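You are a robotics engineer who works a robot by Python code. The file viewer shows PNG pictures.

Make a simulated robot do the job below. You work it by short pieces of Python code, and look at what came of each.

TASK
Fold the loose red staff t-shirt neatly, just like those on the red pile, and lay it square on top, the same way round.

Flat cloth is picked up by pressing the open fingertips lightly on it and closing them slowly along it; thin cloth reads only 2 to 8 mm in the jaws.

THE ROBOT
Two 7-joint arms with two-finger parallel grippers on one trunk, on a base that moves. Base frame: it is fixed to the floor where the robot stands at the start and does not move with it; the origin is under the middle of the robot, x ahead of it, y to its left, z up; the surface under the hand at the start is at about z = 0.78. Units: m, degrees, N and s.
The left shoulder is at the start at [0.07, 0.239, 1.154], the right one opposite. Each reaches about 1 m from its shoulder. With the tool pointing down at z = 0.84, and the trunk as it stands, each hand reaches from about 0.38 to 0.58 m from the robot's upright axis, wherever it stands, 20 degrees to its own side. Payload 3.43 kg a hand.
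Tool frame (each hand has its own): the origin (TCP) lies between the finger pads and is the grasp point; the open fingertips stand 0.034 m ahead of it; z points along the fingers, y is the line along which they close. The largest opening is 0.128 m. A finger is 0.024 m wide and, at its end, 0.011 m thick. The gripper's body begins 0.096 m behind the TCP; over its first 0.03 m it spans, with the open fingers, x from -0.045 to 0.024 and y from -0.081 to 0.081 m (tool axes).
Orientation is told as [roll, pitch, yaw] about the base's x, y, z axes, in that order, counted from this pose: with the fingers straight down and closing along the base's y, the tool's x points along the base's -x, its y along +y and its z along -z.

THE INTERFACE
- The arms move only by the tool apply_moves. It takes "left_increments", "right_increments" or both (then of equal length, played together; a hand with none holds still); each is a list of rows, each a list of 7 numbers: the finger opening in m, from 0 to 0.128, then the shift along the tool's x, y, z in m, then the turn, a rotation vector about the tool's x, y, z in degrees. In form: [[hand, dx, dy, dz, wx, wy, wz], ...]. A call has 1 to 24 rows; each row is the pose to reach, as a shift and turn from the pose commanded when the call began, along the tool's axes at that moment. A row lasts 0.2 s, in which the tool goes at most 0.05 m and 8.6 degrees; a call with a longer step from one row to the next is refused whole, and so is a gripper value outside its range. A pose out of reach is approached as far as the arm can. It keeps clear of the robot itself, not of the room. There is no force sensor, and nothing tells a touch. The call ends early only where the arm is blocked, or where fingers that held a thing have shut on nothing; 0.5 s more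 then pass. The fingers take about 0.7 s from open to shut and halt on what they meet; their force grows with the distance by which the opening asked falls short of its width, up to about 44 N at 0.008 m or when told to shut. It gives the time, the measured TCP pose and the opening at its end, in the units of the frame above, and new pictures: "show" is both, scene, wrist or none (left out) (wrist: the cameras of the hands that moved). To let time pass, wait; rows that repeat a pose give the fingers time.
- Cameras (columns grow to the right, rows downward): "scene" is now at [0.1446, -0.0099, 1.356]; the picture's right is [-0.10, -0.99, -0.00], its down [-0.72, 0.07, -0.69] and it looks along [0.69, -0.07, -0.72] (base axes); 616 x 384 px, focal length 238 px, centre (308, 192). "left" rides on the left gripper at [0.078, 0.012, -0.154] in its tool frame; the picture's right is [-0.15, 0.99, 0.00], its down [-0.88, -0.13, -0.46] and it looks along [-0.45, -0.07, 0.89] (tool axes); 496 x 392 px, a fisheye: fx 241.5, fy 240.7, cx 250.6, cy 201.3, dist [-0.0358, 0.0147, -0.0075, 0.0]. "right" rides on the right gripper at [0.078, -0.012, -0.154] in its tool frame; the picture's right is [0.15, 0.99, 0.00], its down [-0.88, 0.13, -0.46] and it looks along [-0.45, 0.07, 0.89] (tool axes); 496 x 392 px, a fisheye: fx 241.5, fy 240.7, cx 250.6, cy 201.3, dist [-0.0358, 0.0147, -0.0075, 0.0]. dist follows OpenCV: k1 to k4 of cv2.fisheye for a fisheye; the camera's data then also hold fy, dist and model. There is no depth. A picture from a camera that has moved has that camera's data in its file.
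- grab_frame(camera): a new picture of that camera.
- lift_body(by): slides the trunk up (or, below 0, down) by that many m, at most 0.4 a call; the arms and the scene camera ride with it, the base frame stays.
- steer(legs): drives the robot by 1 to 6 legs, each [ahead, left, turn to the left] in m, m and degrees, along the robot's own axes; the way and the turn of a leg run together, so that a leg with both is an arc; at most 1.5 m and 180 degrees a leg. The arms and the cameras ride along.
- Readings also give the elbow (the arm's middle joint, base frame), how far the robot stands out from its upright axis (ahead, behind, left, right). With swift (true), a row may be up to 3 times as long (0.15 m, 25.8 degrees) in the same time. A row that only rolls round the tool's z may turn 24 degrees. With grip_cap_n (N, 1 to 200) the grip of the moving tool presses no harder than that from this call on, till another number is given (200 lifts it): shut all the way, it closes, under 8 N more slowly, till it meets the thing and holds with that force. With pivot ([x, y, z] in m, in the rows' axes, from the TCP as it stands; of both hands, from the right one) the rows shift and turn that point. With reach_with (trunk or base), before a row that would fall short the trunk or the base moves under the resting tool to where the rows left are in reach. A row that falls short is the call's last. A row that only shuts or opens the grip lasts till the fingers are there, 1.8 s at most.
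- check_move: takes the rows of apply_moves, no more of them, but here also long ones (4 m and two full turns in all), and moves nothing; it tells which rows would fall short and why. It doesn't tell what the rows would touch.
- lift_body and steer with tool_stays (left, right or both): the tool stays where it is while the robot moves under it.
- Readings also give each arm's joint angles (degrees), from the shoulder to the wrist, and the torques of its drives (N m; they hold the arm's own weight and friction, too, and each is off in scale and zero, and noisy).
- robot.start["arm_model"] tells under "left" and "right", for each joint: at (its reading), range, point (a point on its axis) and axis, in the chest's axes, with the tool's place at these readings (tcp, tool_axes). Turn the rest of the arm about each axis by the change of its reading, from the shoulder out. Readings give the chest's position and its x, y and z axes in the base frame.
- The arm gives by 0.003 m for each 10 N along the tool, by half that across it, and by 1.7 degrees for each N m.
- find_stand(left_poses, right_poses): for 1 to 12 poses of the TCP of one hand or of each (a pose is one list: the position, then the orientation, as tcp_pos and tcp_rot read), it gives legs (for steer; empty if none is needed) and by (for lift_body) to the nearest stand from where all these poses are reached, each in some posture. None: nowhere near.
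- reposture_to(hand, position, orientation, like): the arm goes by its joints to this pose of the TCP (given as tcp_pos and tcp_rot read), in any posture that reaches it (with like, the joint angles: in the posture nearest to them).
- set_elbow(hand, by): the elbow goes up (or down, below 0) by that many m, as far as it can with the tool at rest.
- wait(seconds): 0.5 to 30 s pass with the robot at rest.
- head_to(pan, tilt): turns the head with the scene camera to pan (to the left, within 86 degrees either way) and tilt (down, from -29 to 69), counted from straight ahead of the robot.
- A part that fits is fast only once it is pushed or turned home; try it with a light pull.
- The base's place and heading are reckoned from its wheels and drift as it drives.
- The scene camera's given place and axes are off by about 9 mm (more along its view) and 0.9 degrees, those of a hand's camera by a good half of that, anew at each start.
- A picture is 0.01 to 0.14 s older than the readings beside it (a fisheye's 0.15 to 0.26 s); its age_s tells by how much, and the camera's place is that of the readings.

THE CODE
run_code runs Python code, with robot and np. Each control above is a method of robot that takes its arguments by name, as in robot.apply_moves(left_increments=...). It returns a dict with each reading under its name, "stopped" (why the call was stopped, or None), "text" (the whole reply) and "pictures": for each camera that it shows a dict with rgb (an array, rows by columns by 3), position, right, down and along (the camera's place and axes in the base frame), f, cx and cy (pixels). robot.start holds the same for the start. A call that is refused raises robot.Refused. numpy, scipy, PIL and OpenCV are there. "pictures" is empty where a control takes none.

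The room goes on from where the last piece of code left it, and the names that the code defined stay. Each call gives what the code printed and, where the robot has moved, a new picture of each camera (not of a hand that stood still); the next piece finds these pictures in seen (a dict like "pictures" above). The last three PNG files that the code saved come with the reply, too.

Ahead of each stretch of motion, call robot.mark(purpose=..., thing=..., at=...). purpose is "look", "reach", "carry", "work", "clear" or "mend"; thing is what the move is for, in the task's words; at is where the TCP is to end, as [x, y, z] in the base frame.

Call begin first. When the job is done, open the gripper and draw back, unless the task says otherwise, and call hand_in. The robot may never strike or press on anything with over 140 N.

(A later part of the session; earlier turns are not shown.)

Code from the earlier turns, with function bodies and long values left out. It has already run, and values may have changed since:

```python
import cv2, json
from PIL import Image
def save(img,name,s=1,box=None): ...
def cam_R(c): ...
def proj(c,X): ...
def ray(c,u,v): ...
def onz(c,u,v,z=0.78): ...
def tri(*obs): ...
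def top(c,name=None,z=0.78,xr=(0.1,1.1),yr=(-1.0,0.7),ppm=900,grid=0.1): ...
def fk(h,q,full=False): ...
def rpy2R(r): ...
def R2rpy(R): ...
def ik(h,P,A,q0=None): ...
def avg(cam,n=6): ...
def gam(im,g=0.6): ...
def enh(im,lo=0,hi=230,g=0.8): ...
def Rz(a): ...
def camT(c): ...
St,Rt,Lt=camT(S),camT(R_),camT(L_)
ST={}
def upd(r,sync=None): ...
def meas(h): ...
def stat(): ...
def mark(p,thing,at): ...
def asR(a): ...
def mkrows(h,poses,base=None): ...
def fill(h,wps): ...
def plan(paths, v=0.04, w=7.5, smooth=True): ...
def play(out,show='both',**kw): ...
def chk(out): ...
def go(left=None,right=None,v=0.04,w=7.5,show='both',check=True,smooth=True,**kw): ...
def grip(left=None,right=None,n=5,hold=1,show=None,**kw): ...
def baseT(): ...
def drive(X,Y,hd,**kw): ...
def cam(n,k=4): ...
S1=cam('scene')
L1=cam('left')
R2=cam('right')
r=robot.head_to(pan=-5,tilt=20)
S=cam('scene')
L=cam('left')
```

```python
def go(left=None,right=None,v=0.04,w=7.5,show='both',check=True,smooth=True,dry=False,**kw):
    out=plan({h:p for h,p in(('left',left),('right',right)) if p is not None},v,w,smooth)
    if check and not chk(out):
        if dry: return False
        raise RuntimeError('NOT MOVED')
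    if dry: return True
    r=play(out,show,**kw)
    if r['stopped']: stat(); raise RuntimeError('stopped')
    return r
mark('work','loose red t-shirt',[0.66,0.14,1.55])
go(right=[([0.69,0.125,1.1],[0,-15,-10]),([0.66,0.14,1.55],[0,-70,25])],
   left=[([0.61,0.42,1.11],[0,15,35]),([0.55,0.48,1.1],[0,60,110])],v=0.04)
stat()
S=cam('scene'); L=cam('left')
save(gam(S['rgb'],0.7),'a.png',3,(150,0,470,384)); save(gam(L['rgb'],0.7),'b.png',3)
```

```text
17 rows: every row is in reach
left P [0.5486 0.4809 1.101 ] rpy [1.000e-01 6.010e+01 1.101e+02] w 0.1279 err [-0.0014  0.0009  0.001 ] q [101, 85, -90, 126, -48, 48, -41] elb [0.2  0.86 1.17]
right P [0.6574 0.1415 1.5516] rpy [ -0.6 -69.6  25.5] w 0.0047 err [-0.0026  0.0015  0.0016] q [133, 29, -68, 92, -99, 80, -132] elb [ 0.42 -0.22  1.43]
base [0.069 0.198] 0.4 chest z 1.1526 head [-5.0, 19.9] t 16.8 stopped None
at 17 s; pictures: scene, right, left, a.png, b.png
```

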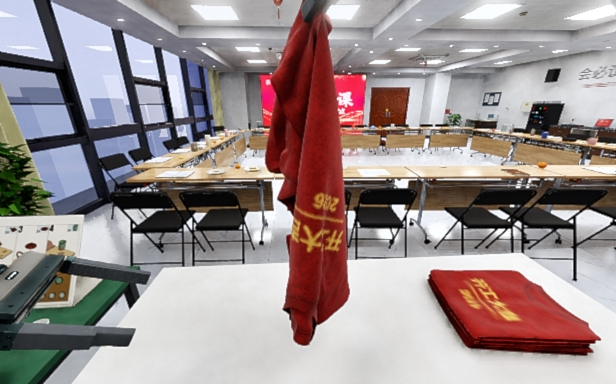

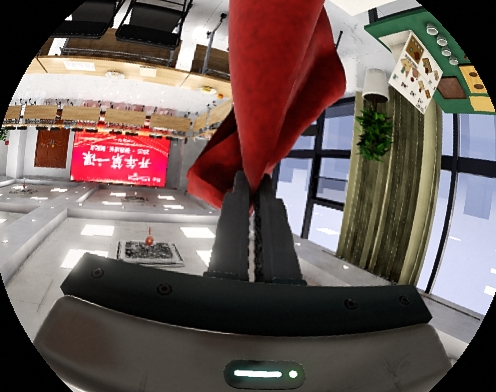

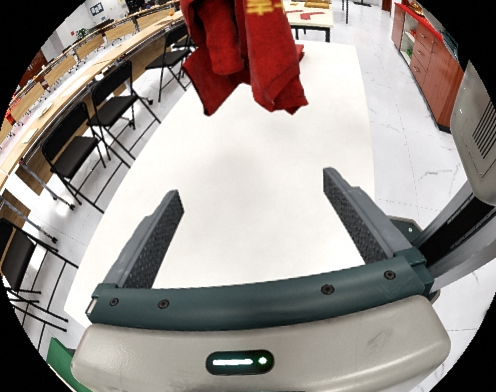

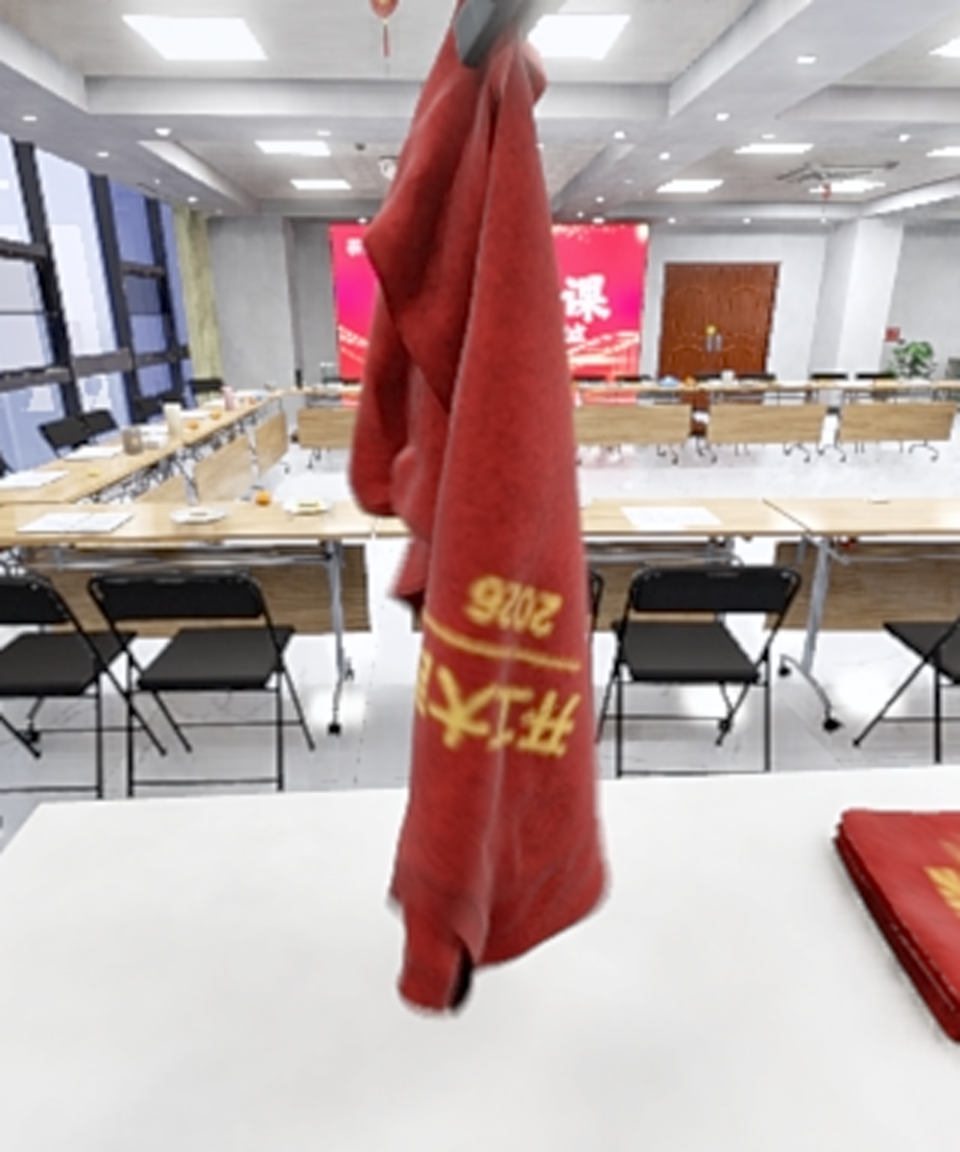

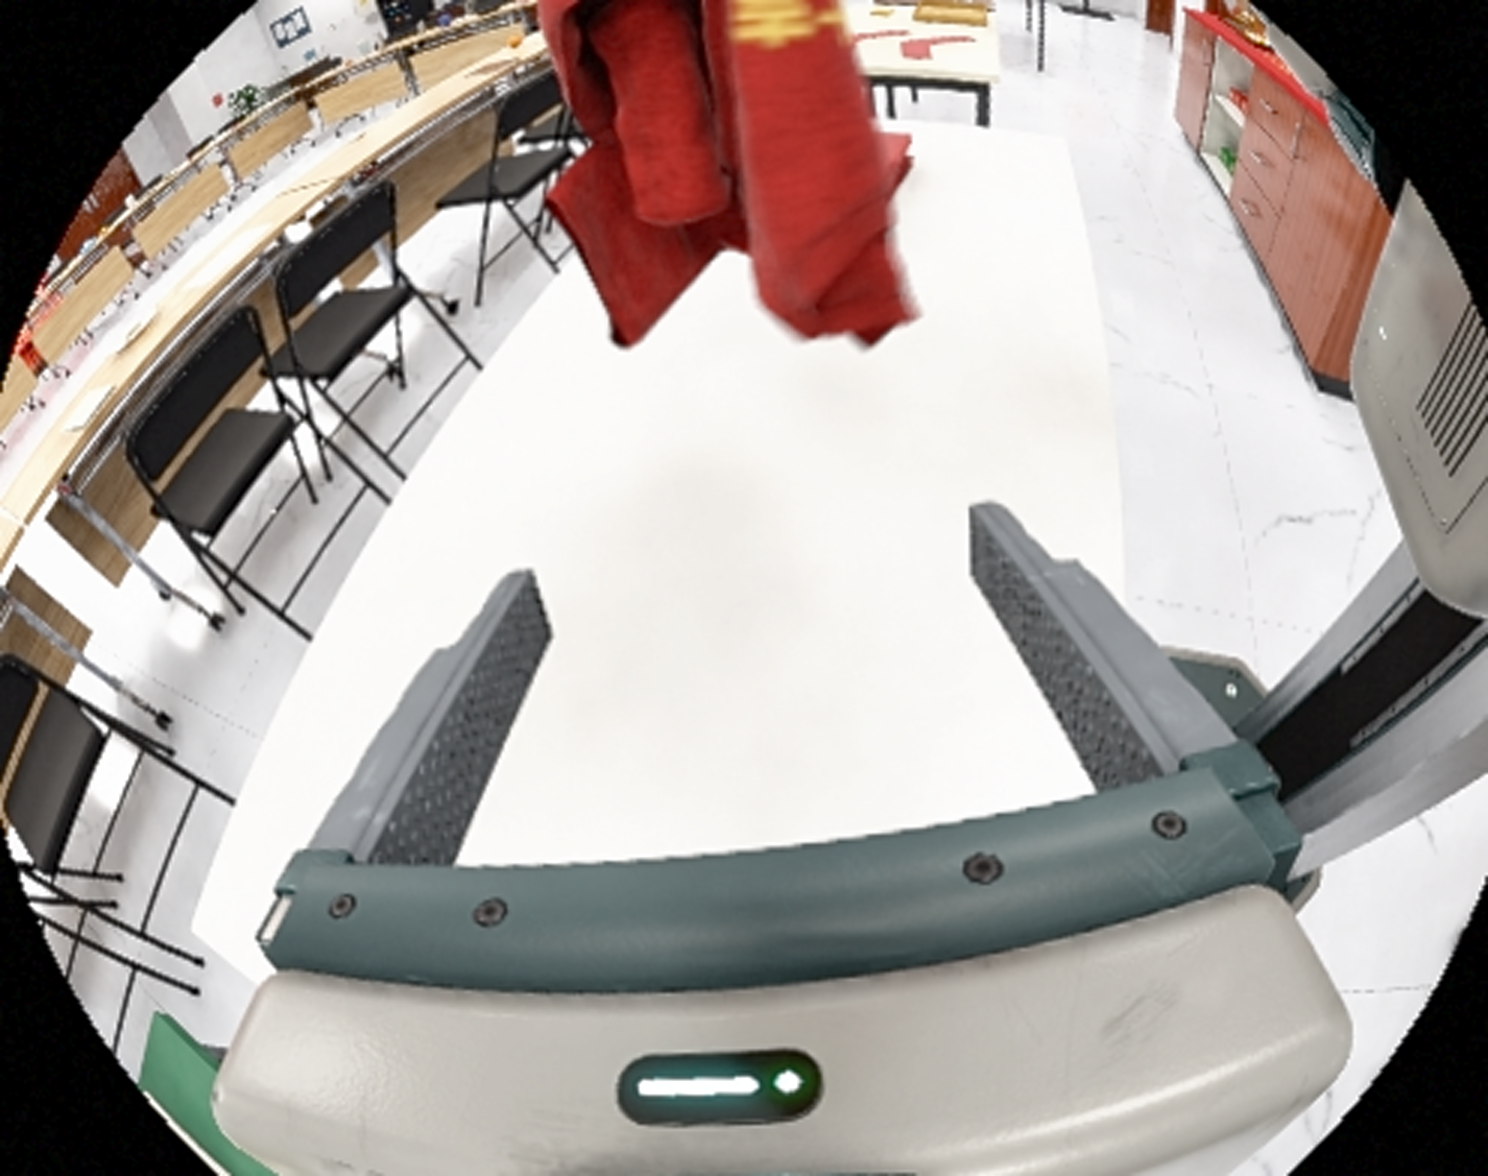

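```python
upd(robot.wait(seconds=2))
S=cam('scene'); L=cam('left')
save(gam(S['rgb'],0.6),'a.png',6,(240,160,390,360)); save(gam(L['rgb'],0.6),'b.png',8,(160,0,330,135))
save(enh(L['rgb'],0,190),'c.png',8,(160,0,330,135))
```

```text
at 22 s; pictures: scene, a.png, b.png, c.png
```

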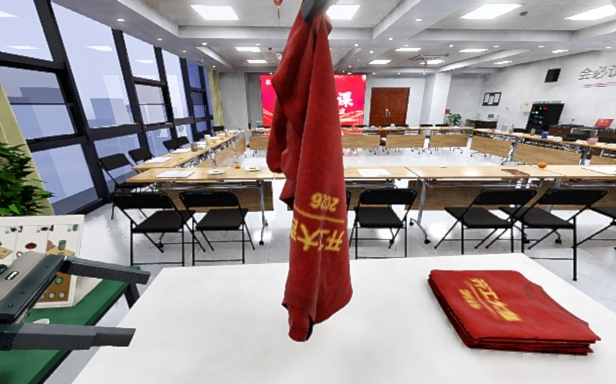

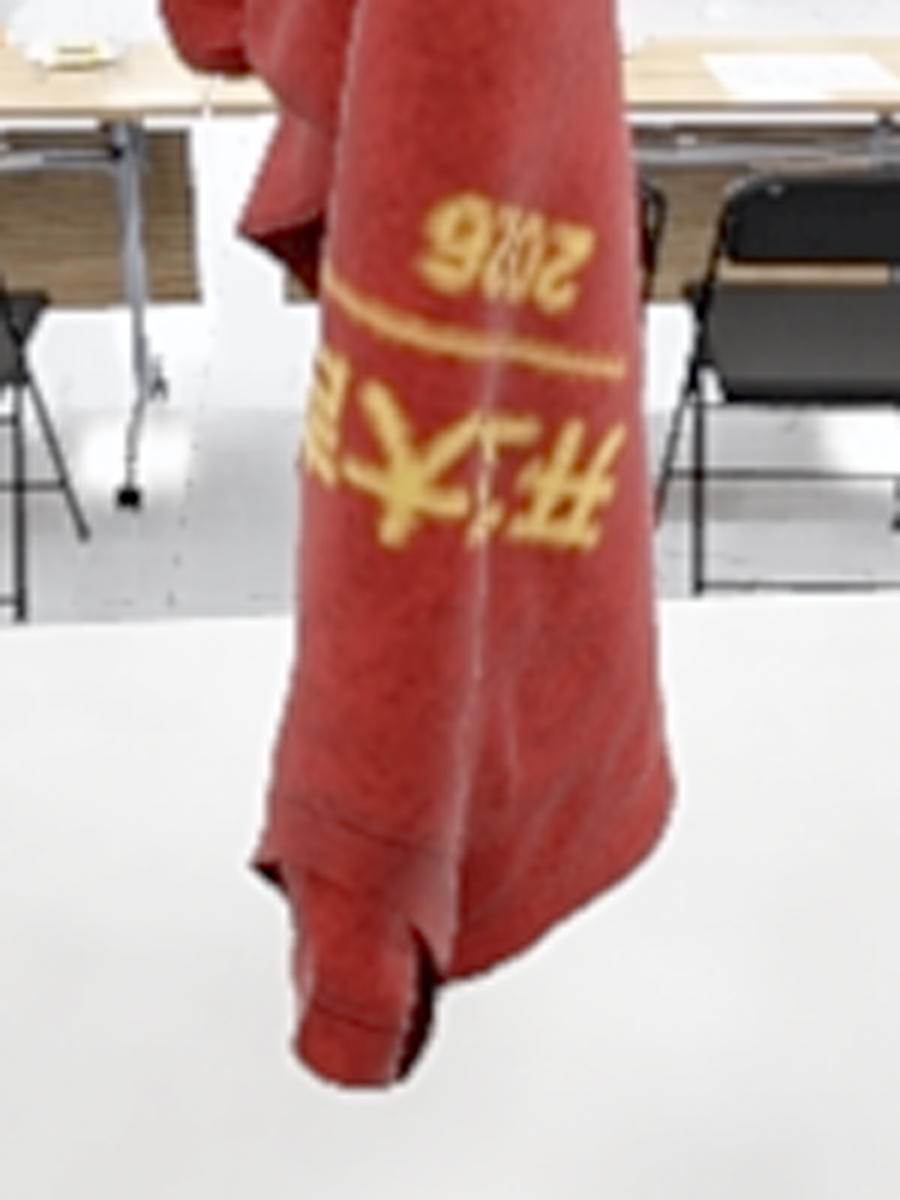

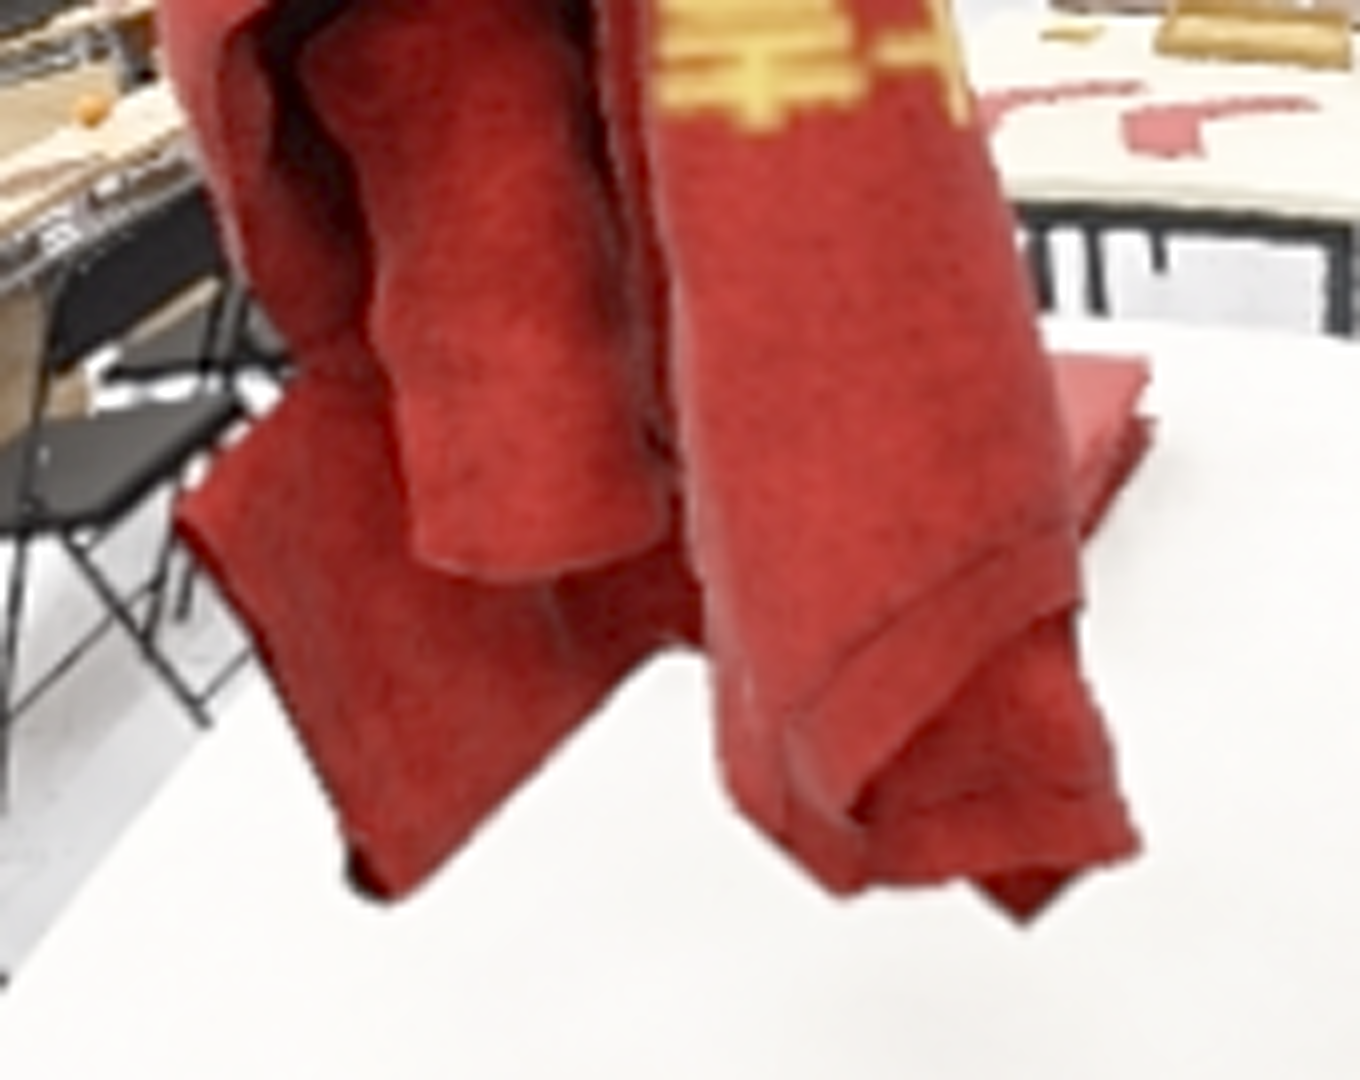

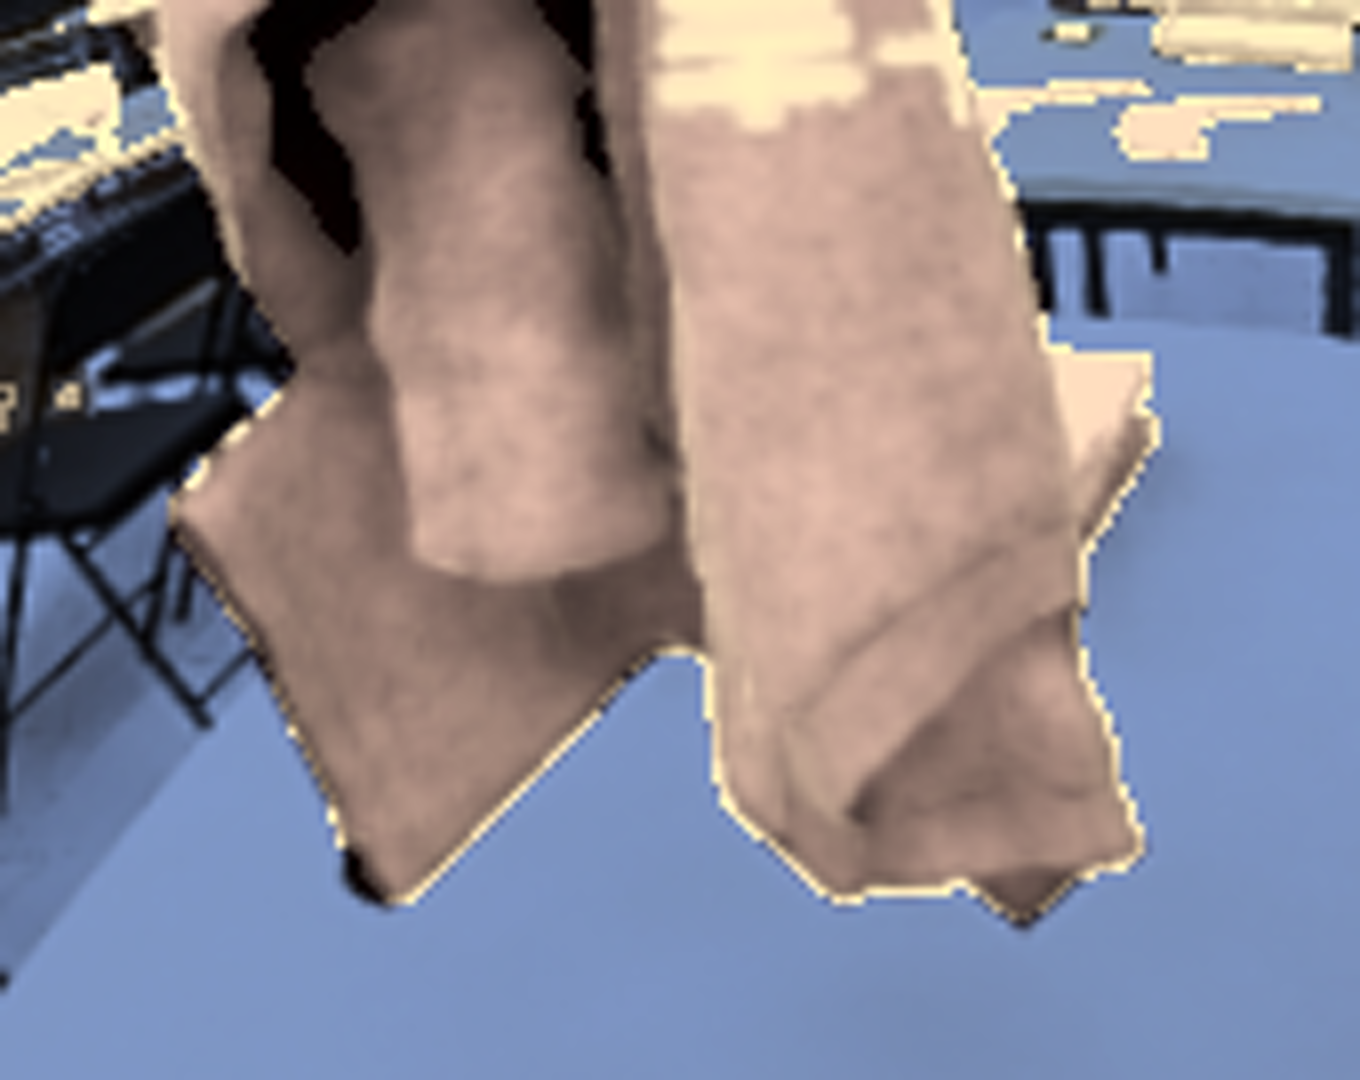

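```python
s=lambda u,v:(S,240+u/6-.42,160+v/6-.42); l=lambda u,v:(L,160+u/8-.44,v/8-.44)
for n,a,b in [('da',(395,545),(965,120)),('backcollar',(350,1088),(1140,855)),('rcollar',(440,985),(1025,925)),('lcollar',(252,862),(845,895)),('front collar',(415,925),(1080,605)),('tube',(240,235),(415,555)),('tube2',(240,235),(665,530)),('tube3',(240,235),(290,350)),('ji',(305,470),(770,130))]:
    print(n,tri(s(*a),l(*b)))
def epi(src,dst,uv,ds,img,off,sc,col=(0,255,0)):
    d=ray(src,*uv)
    for t in ds:
        X=src['position']+d*t; p=(proj(dst,X)-off+0.5)*sc
        cv2.circle(img,(int(p[0]),int(p[1])),3,col,-1); cv2.putText(img,'%.2f'%X[1],(int(p[0]),int(p[1])-5),0,.4,col,1)
im=cv2.resize(gam(S['rgb'],0.6)[160:360,240:390],None,fx=6,fy=6,interpolation=cv2.INTER_CUBIC)
for uv,col in [((845,895),(0,255,0)),((725,795),(0,255,255)),((400,900),(0,0,255)),((180,510),(255,255,0)),((415,555),(255,0,255)),((670,650),(0,0,0))]:
    epi(L,S,l(*uv)[1:],np.arange(0.42,0.7,0.025),im,np.array([240,160]),6,col)
Image.fromarray(im).save('a.png')
save(gam(S['rgb'],0.5),'b.png',6,(240,0,390,220))
```

```text
da (array([0.5841, 0.1685, 1.1569]), array([0.0029, 0.0029]))
backcollar (array([0.5508, 0.1863, 0.9803]), array([0.0037, 0.0037]))
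rcollar (array([0.5939, 0.1582, 0.9482]), array([0.0197, 0.0197]))
lcollar (array([0.6189, 0.2205, 0.9935]), array([0.0127, 0.0127]))
front collar (array([0.5653, 0.1639, 1.0338]), array([0.0008, 0.0008]))
tube (array([0.7056, 0.2318, 1.144 ]), array([0.0644, 0.0644]))
tube2 (array([0.6526, 0.2346, 1.1578]), array([0.0722, 0.0722]))
tube3 (array([0.7254, 0.2203, 1.1624]), array([0.0383, 0.0383]))
ji (array([0.6171, 0.1942, 1.1623]), array([0.0041, 0.0041]))
at 22 s; pictures: a.png, b.png
```

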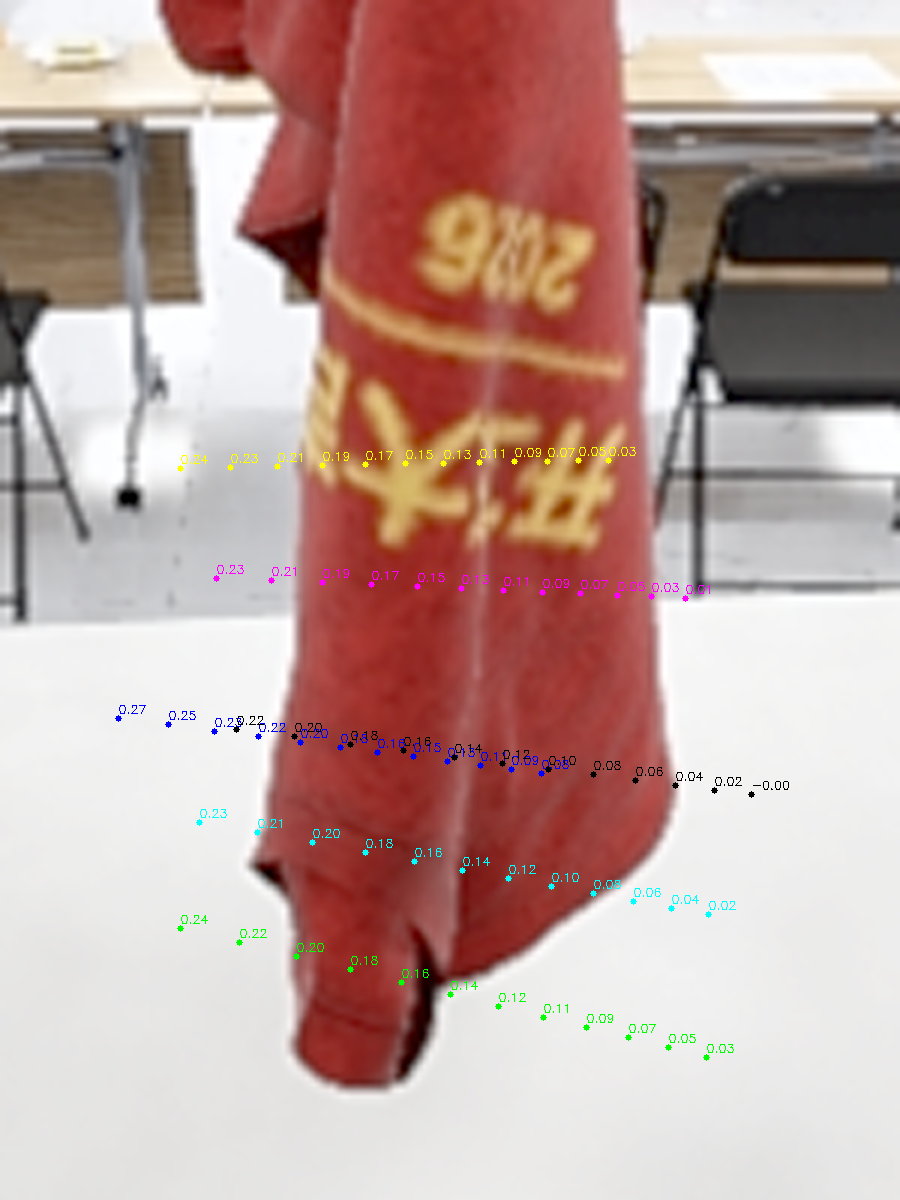

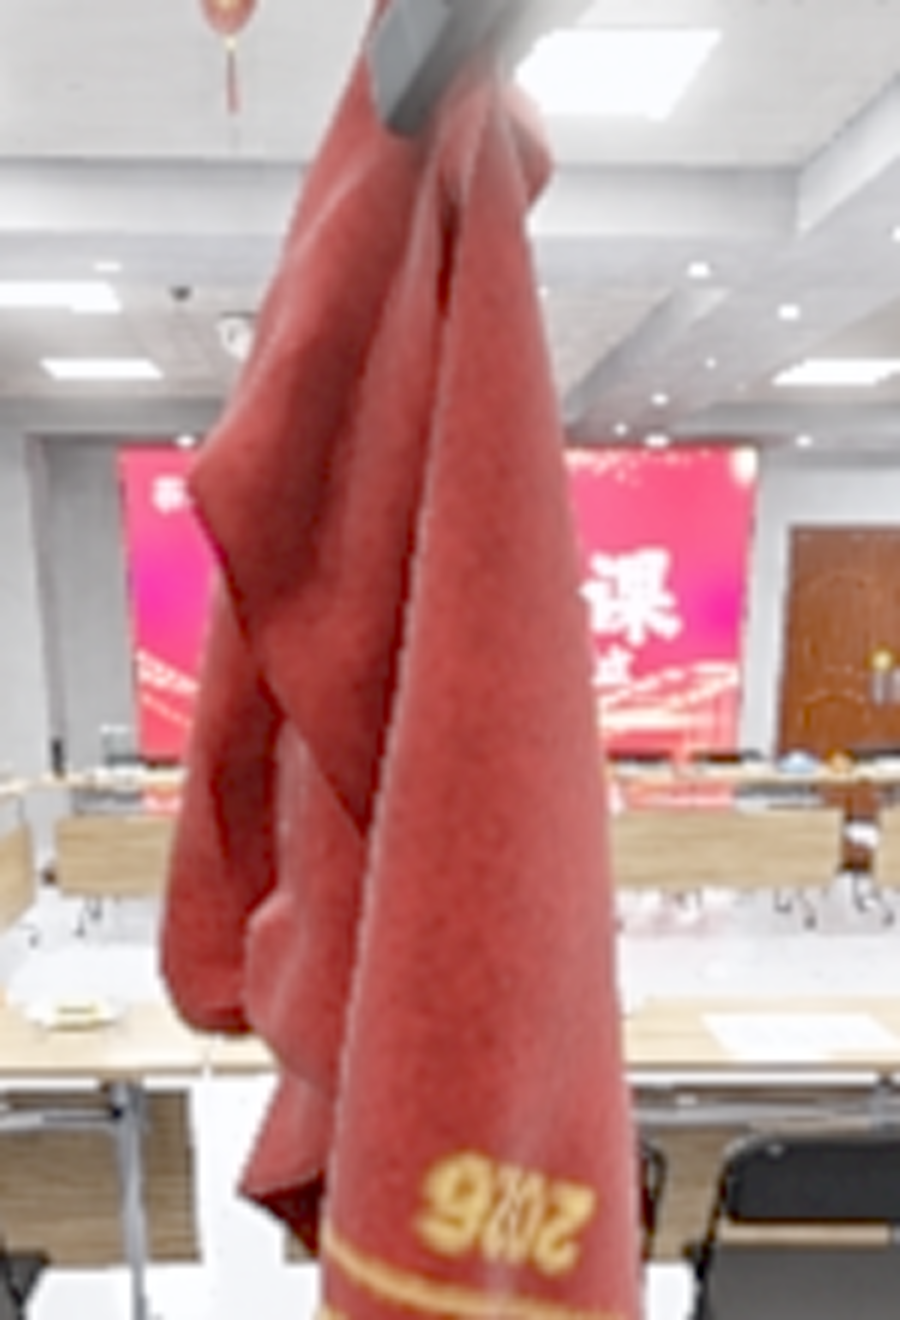

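```python
mark('reach','shoulder of the t-shirt',[0.66,0.19,1.0])
go(left=[([0.69,0.33,1.01],[0,90,92],0.07)],v=0.04)
stat()
S=cam('scene'); L2=cam('left')
save(gam(L2['rgb'],0.6),'a.png',3); save(enh(L2['rgb'],0,190),'b.png',5,(130,0,400,220))
```

```text
6 rows: every row is in reach
left P [0.6899 0.3306 1.0105] rpy [ 158.8   89.9 -109. ] w 0.0699 err [-0.0001  0.0006  0.0005] q [69, 52, -80, 94, -8, 47, -98] elb [0.4  0.76 1.06]
right P [0.6577 0.1413 1.5512] rpy [ -0.5 -69.6  25.5] w 0.0047 err [-0.0023  0.0013  0.0012] q [133, 29, -68, 93, -99, 80, -132] elb [ 0.42 -0.22  1.43]
base [0.069 0.198] 0.4 chest z 1.1535 head [-5.0, 19.9] t 24.6 stopped None
at 25 s; pictures: scene, left, a.png, b.png
```

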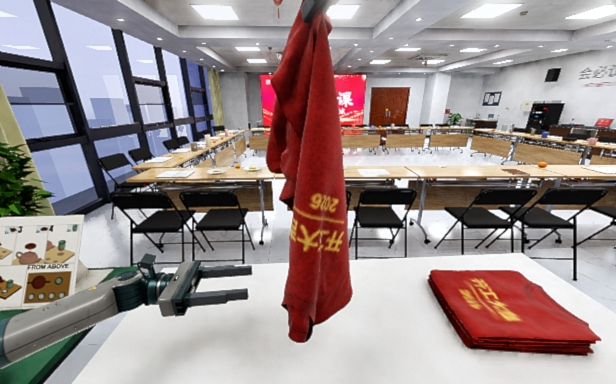

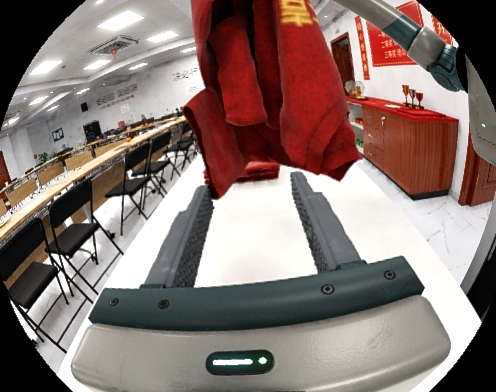

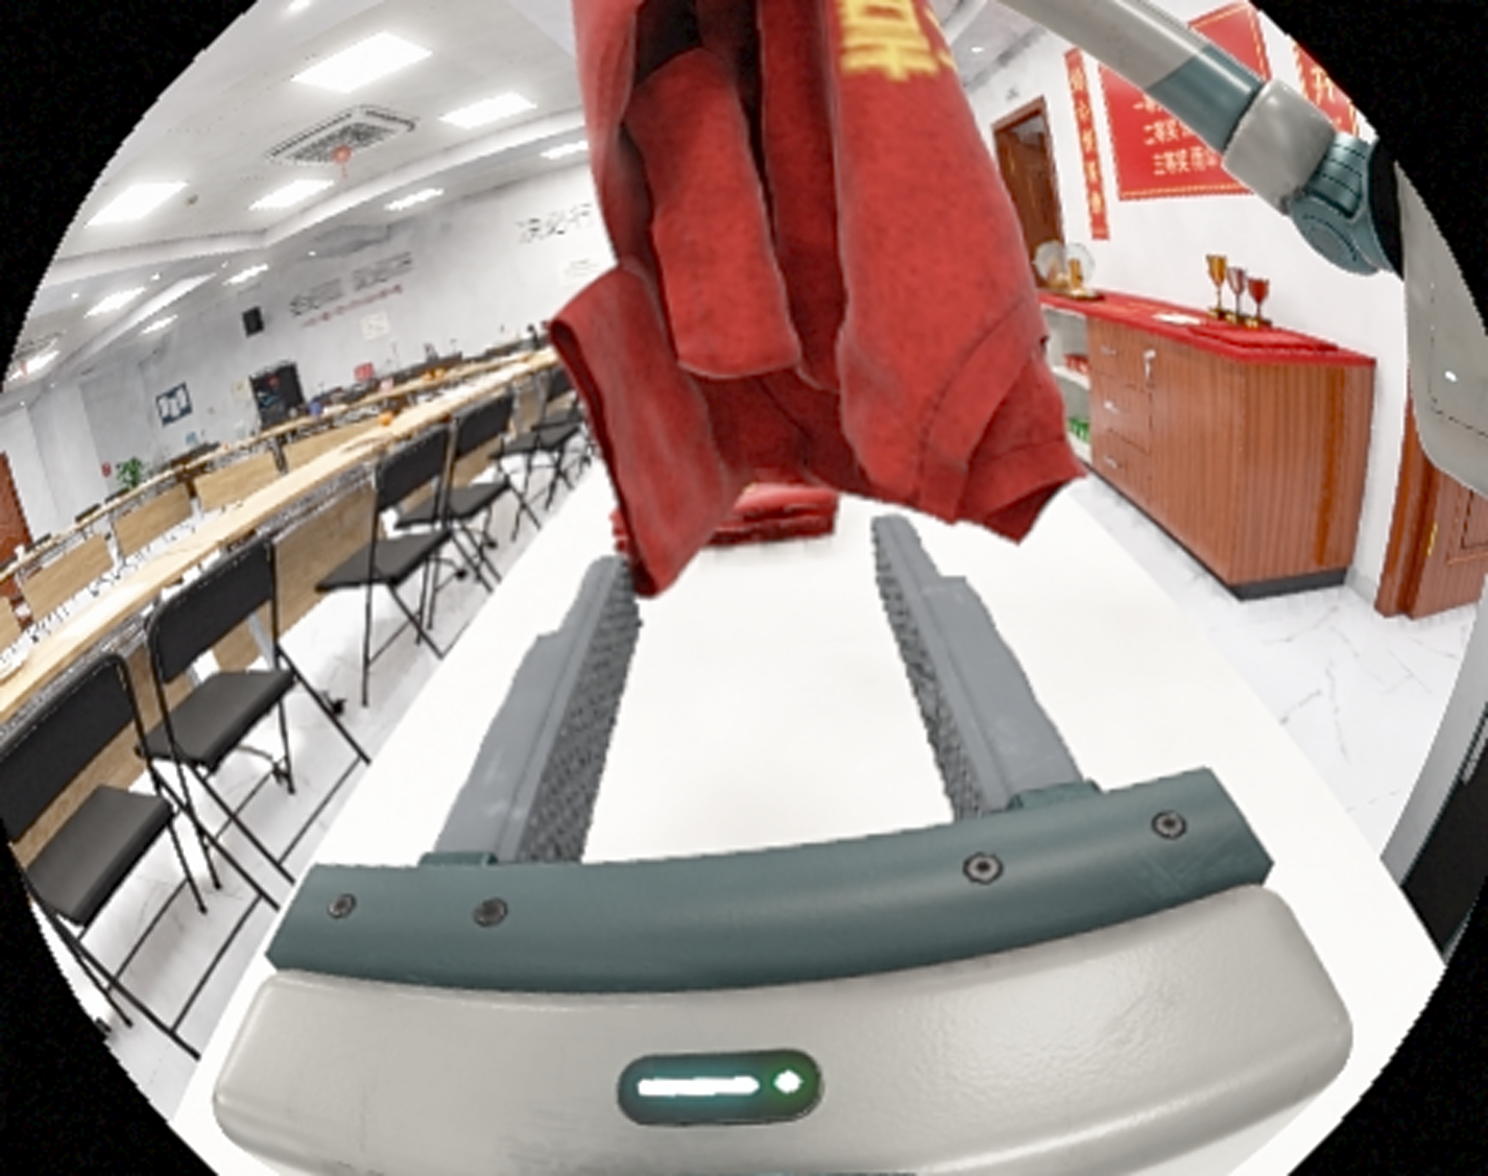

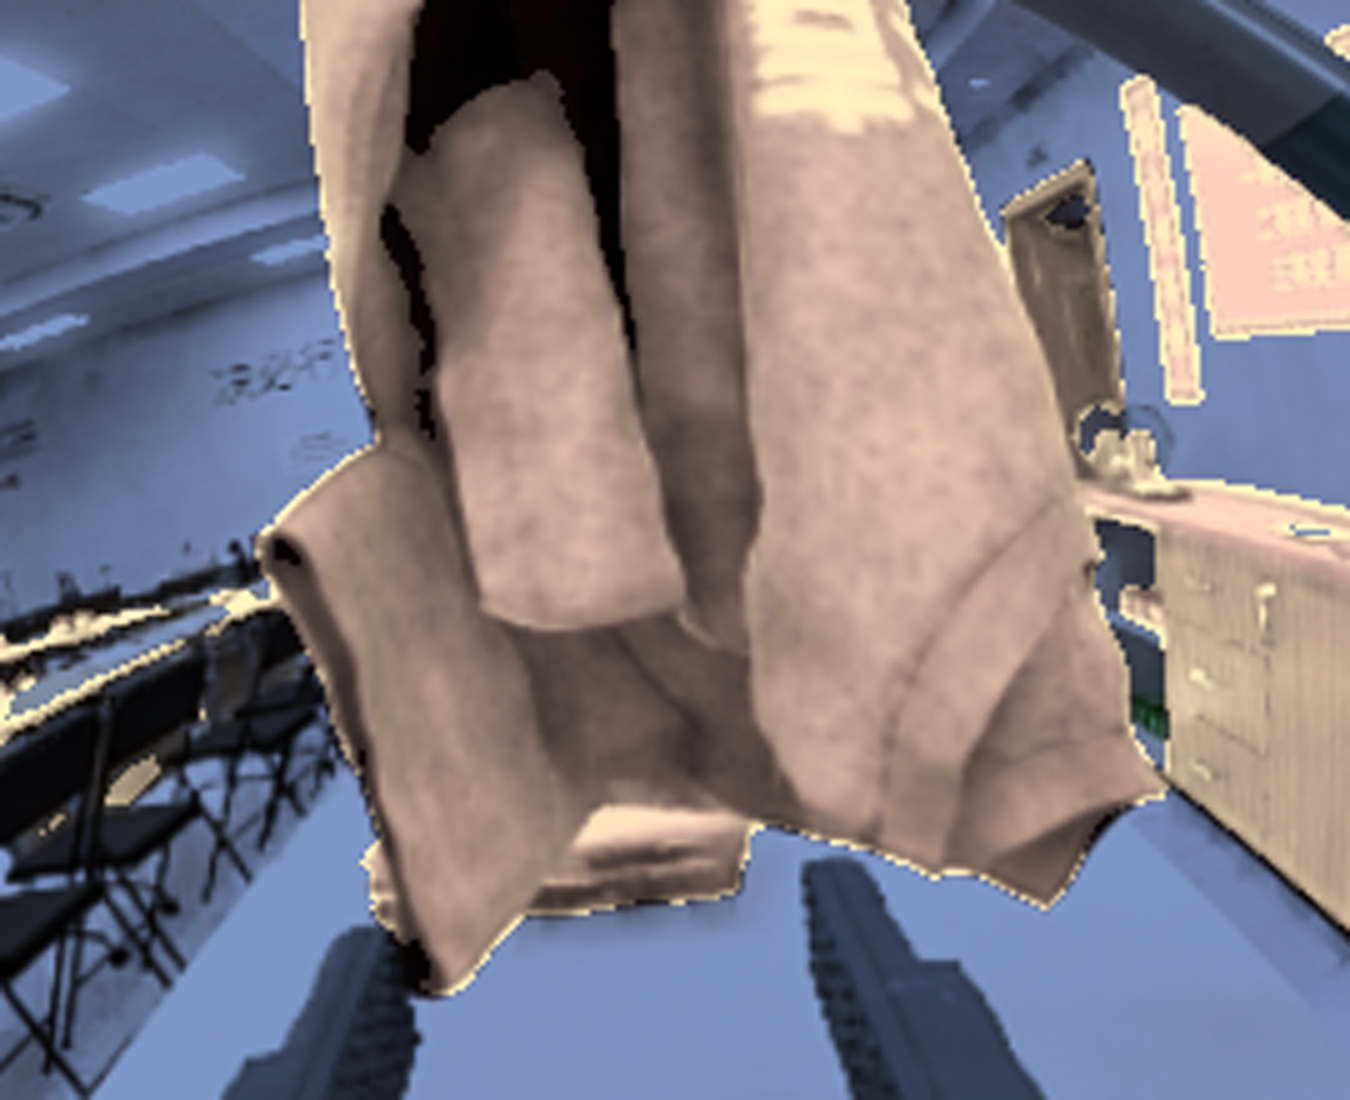

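```python
l2=lambda u,v:(L2,130+u/5-.4,v/5-.4)
pts={}
for n,a,b in [('collarL',(845,895),(935,875)),('ridge',(725,795),(758,720)),('tubeR',(665,530),(683,600)),('tubeM',(520,580),(560,630)),('tubeL',(415,555),(483,605)),('valley',(665,450),(690,625)),('Rsleeve tip',(400,900),(450,993)),('Rsleeve under',(180,510),(262,540)),('collarR',(1025,925),(1047,905)),('backcollar',(1140,855),(1165,793)),('ji',(770,130),(850,130))]:
    pts[n],e=tri(l(*a),l2(*b)); print(n,pts[n],e)
save(gam(L2['rgb'],0.5),'a.png',9,(205,60,345,190))
```

```text
collarL [0.6163 0.2059 0.972 ] [0.0009 0.0009]
ridge [0.6491 0.2059 1.0085] [0.0118 0.0118]
tubeR [0.6707 0.1416 1.0389] [0.0002 0.0002]
tubeM [0.7031 0.1633 1.037 ] [0.0019 0.0019]
tubeL [0.722  0.1751 1.05  ] [0.0002 0.0002]
valley [0.676  0.1022 1.035 ] [0.0117 0.0117]
Rsleeve tip [0.7494 0.1833 0.9447] [0.0002 0.0002]
Rsleeve under [0.7693 0.196  1.0787] [0.0004 0.0004]
collarR [0.5781 0.1803 0.9486] [0.0013 0.0013]
backcollar [0.5479 0.1941 0.984 ] [0.0012 0.0012]
ji [0.6154 0.1951 1.1596] [0.0008 0.0008]
at 25 s; pictures: a.png
```

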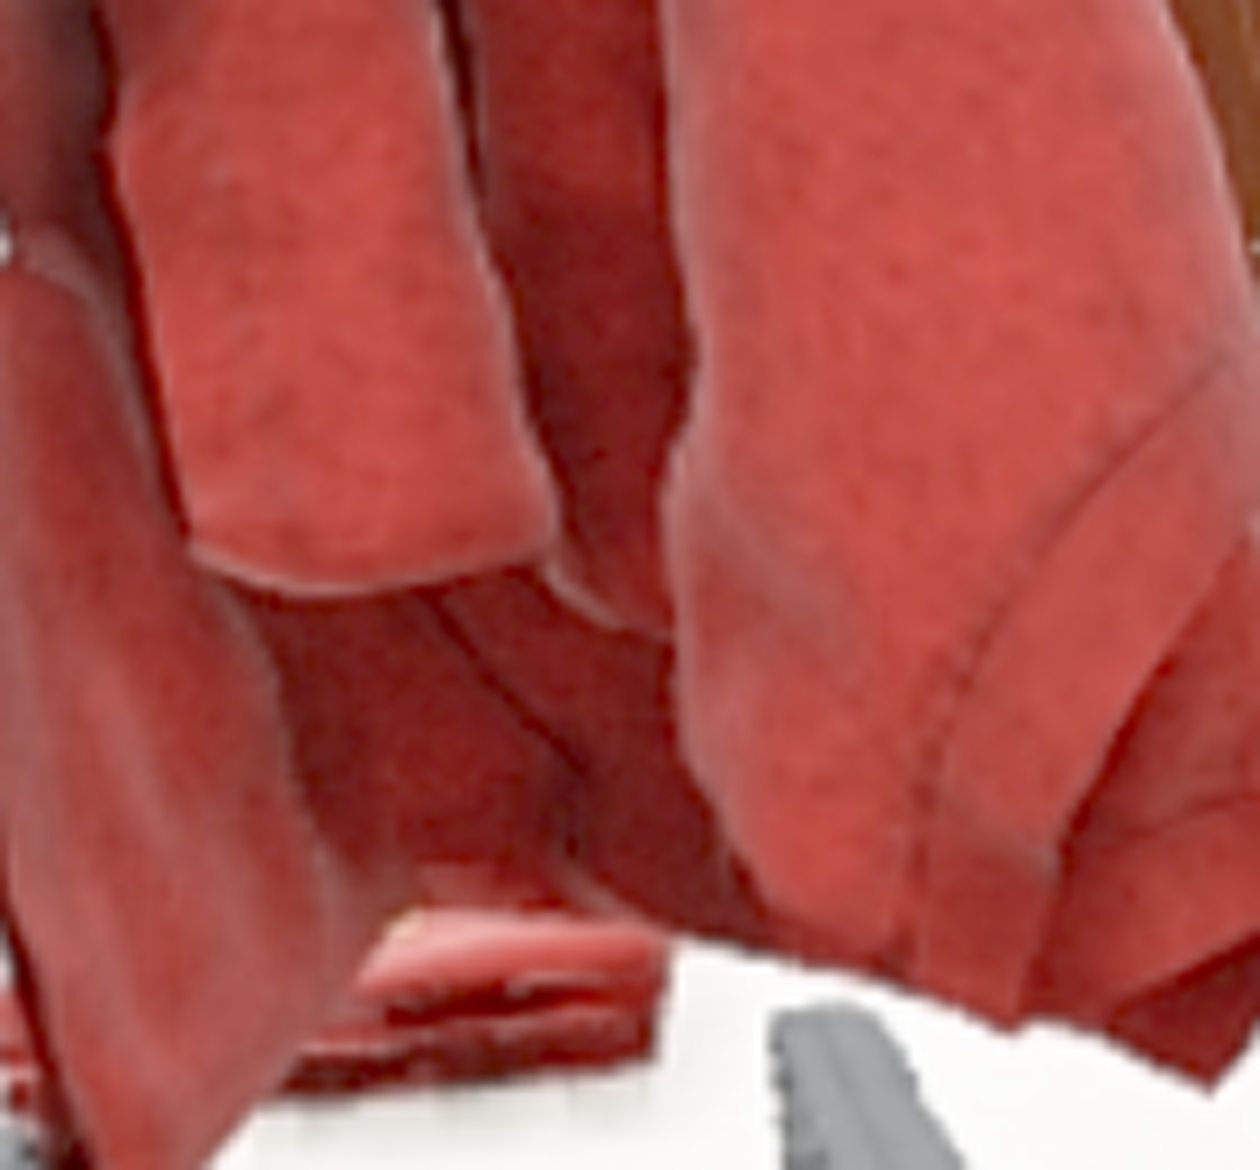

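```python
mark('reach','sleeve of the t-shirt',[0.697,0.16,1.055])
go(left=[([0.698,0.235,1.052],[0,95,90],0.06)],v=0.03)
stat()
L3=cam('left')
def tips(h,c,img,s=1,off=(0,0)):
    P,A=meas(h); w=ST[h+'_gripper_width']
    for sy in(-1,1):
        p=(proj(c,P+A@[0,sy*w/2,0.034])-off+.5)*s; cv2.circle(img,(int(p[0]),int(p[1])),4,(0,255,0),-1)
im=cv2.resize(gam(L3['rgb'],0.55),None,fx=3,fy=3,interpolation=cv2.INTER_CUBIC)
for n,p in pts.items():
    q=(proj(L3,p)+.5)*3; cv2.circle(im,(int(q[0]),int(q[1])),4,(0,0,255),-1)
tips('left',L3,im,3)
Image.fromarray(im).save('a.png')
```

```text
4 rows: every row is in reach
left P [0.6976 0.2349 1.0528] rpy [-179.    84.9  -88.8] w 0.0601 err [-0.0004 -0.0001  0.0008] q [70, 43, -78, 95, -6, 40, -97] elb [0.45 0.71 1.05]
right P [0.6576 0.1408 1.5512] rpy [ -0.5 -69.6  25.4] w 0.0047 err [-0.0024  0.0008  0.0012] q [133, 29, -68, 93, -99, 80, -132] elb [ 0.42 -0.22  1.43]
base [0.069 0.198] 0.4 chest z 1.1531 head [-5.0, 19.9] t 26.6 stopped None
at 27 s; pictures: scene, left, a.png
```

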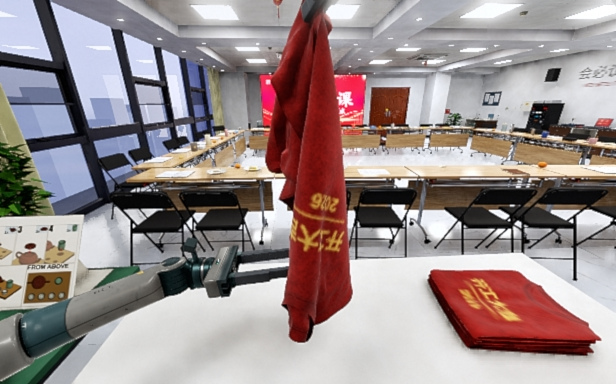

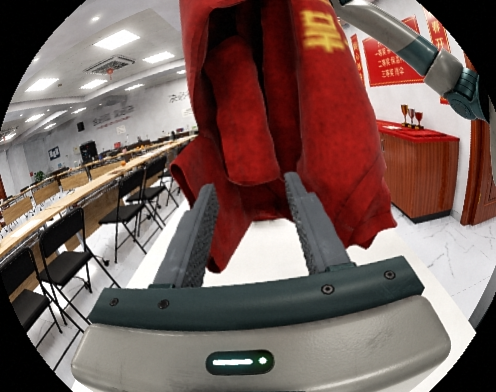

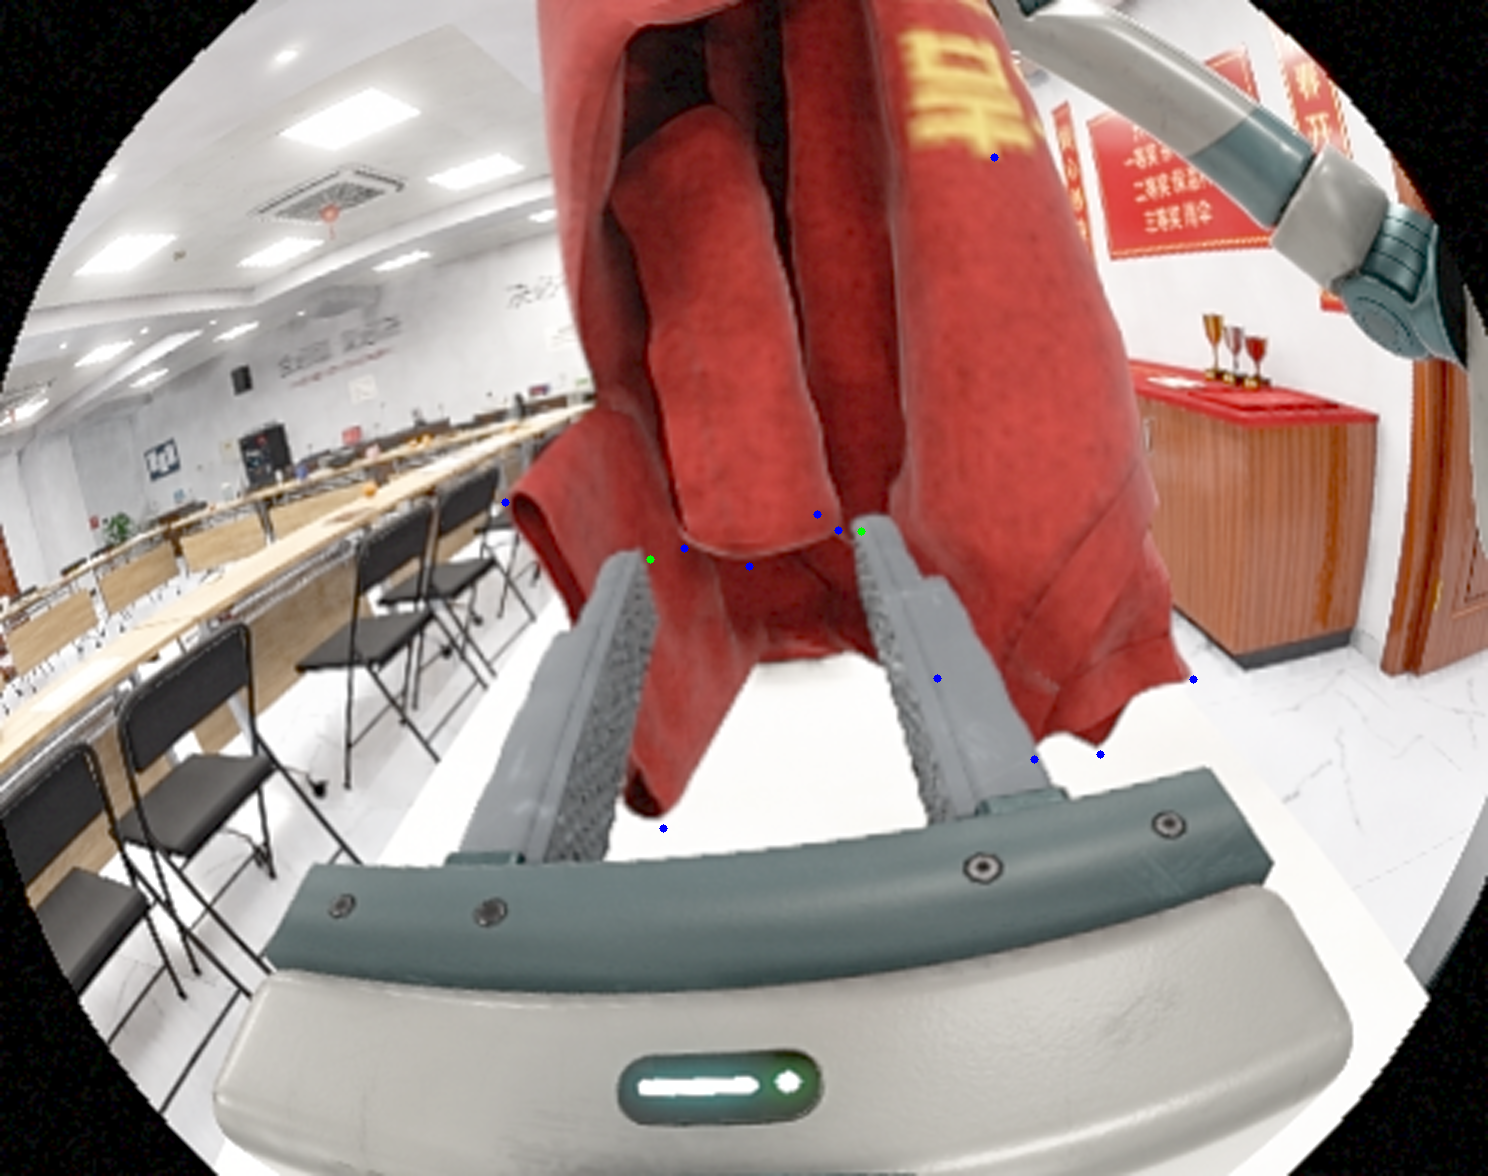

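```python
go(left=[([0.70,0.17,1.06],[0,95,90],0.06)],v=0.02)
L4=cam('left')
save(gam(L4['rgb'],0.55),'a.png',3)
```

```text
4 rows: every row is in reach
at 30 s; pictures: scene, left, a.png
```

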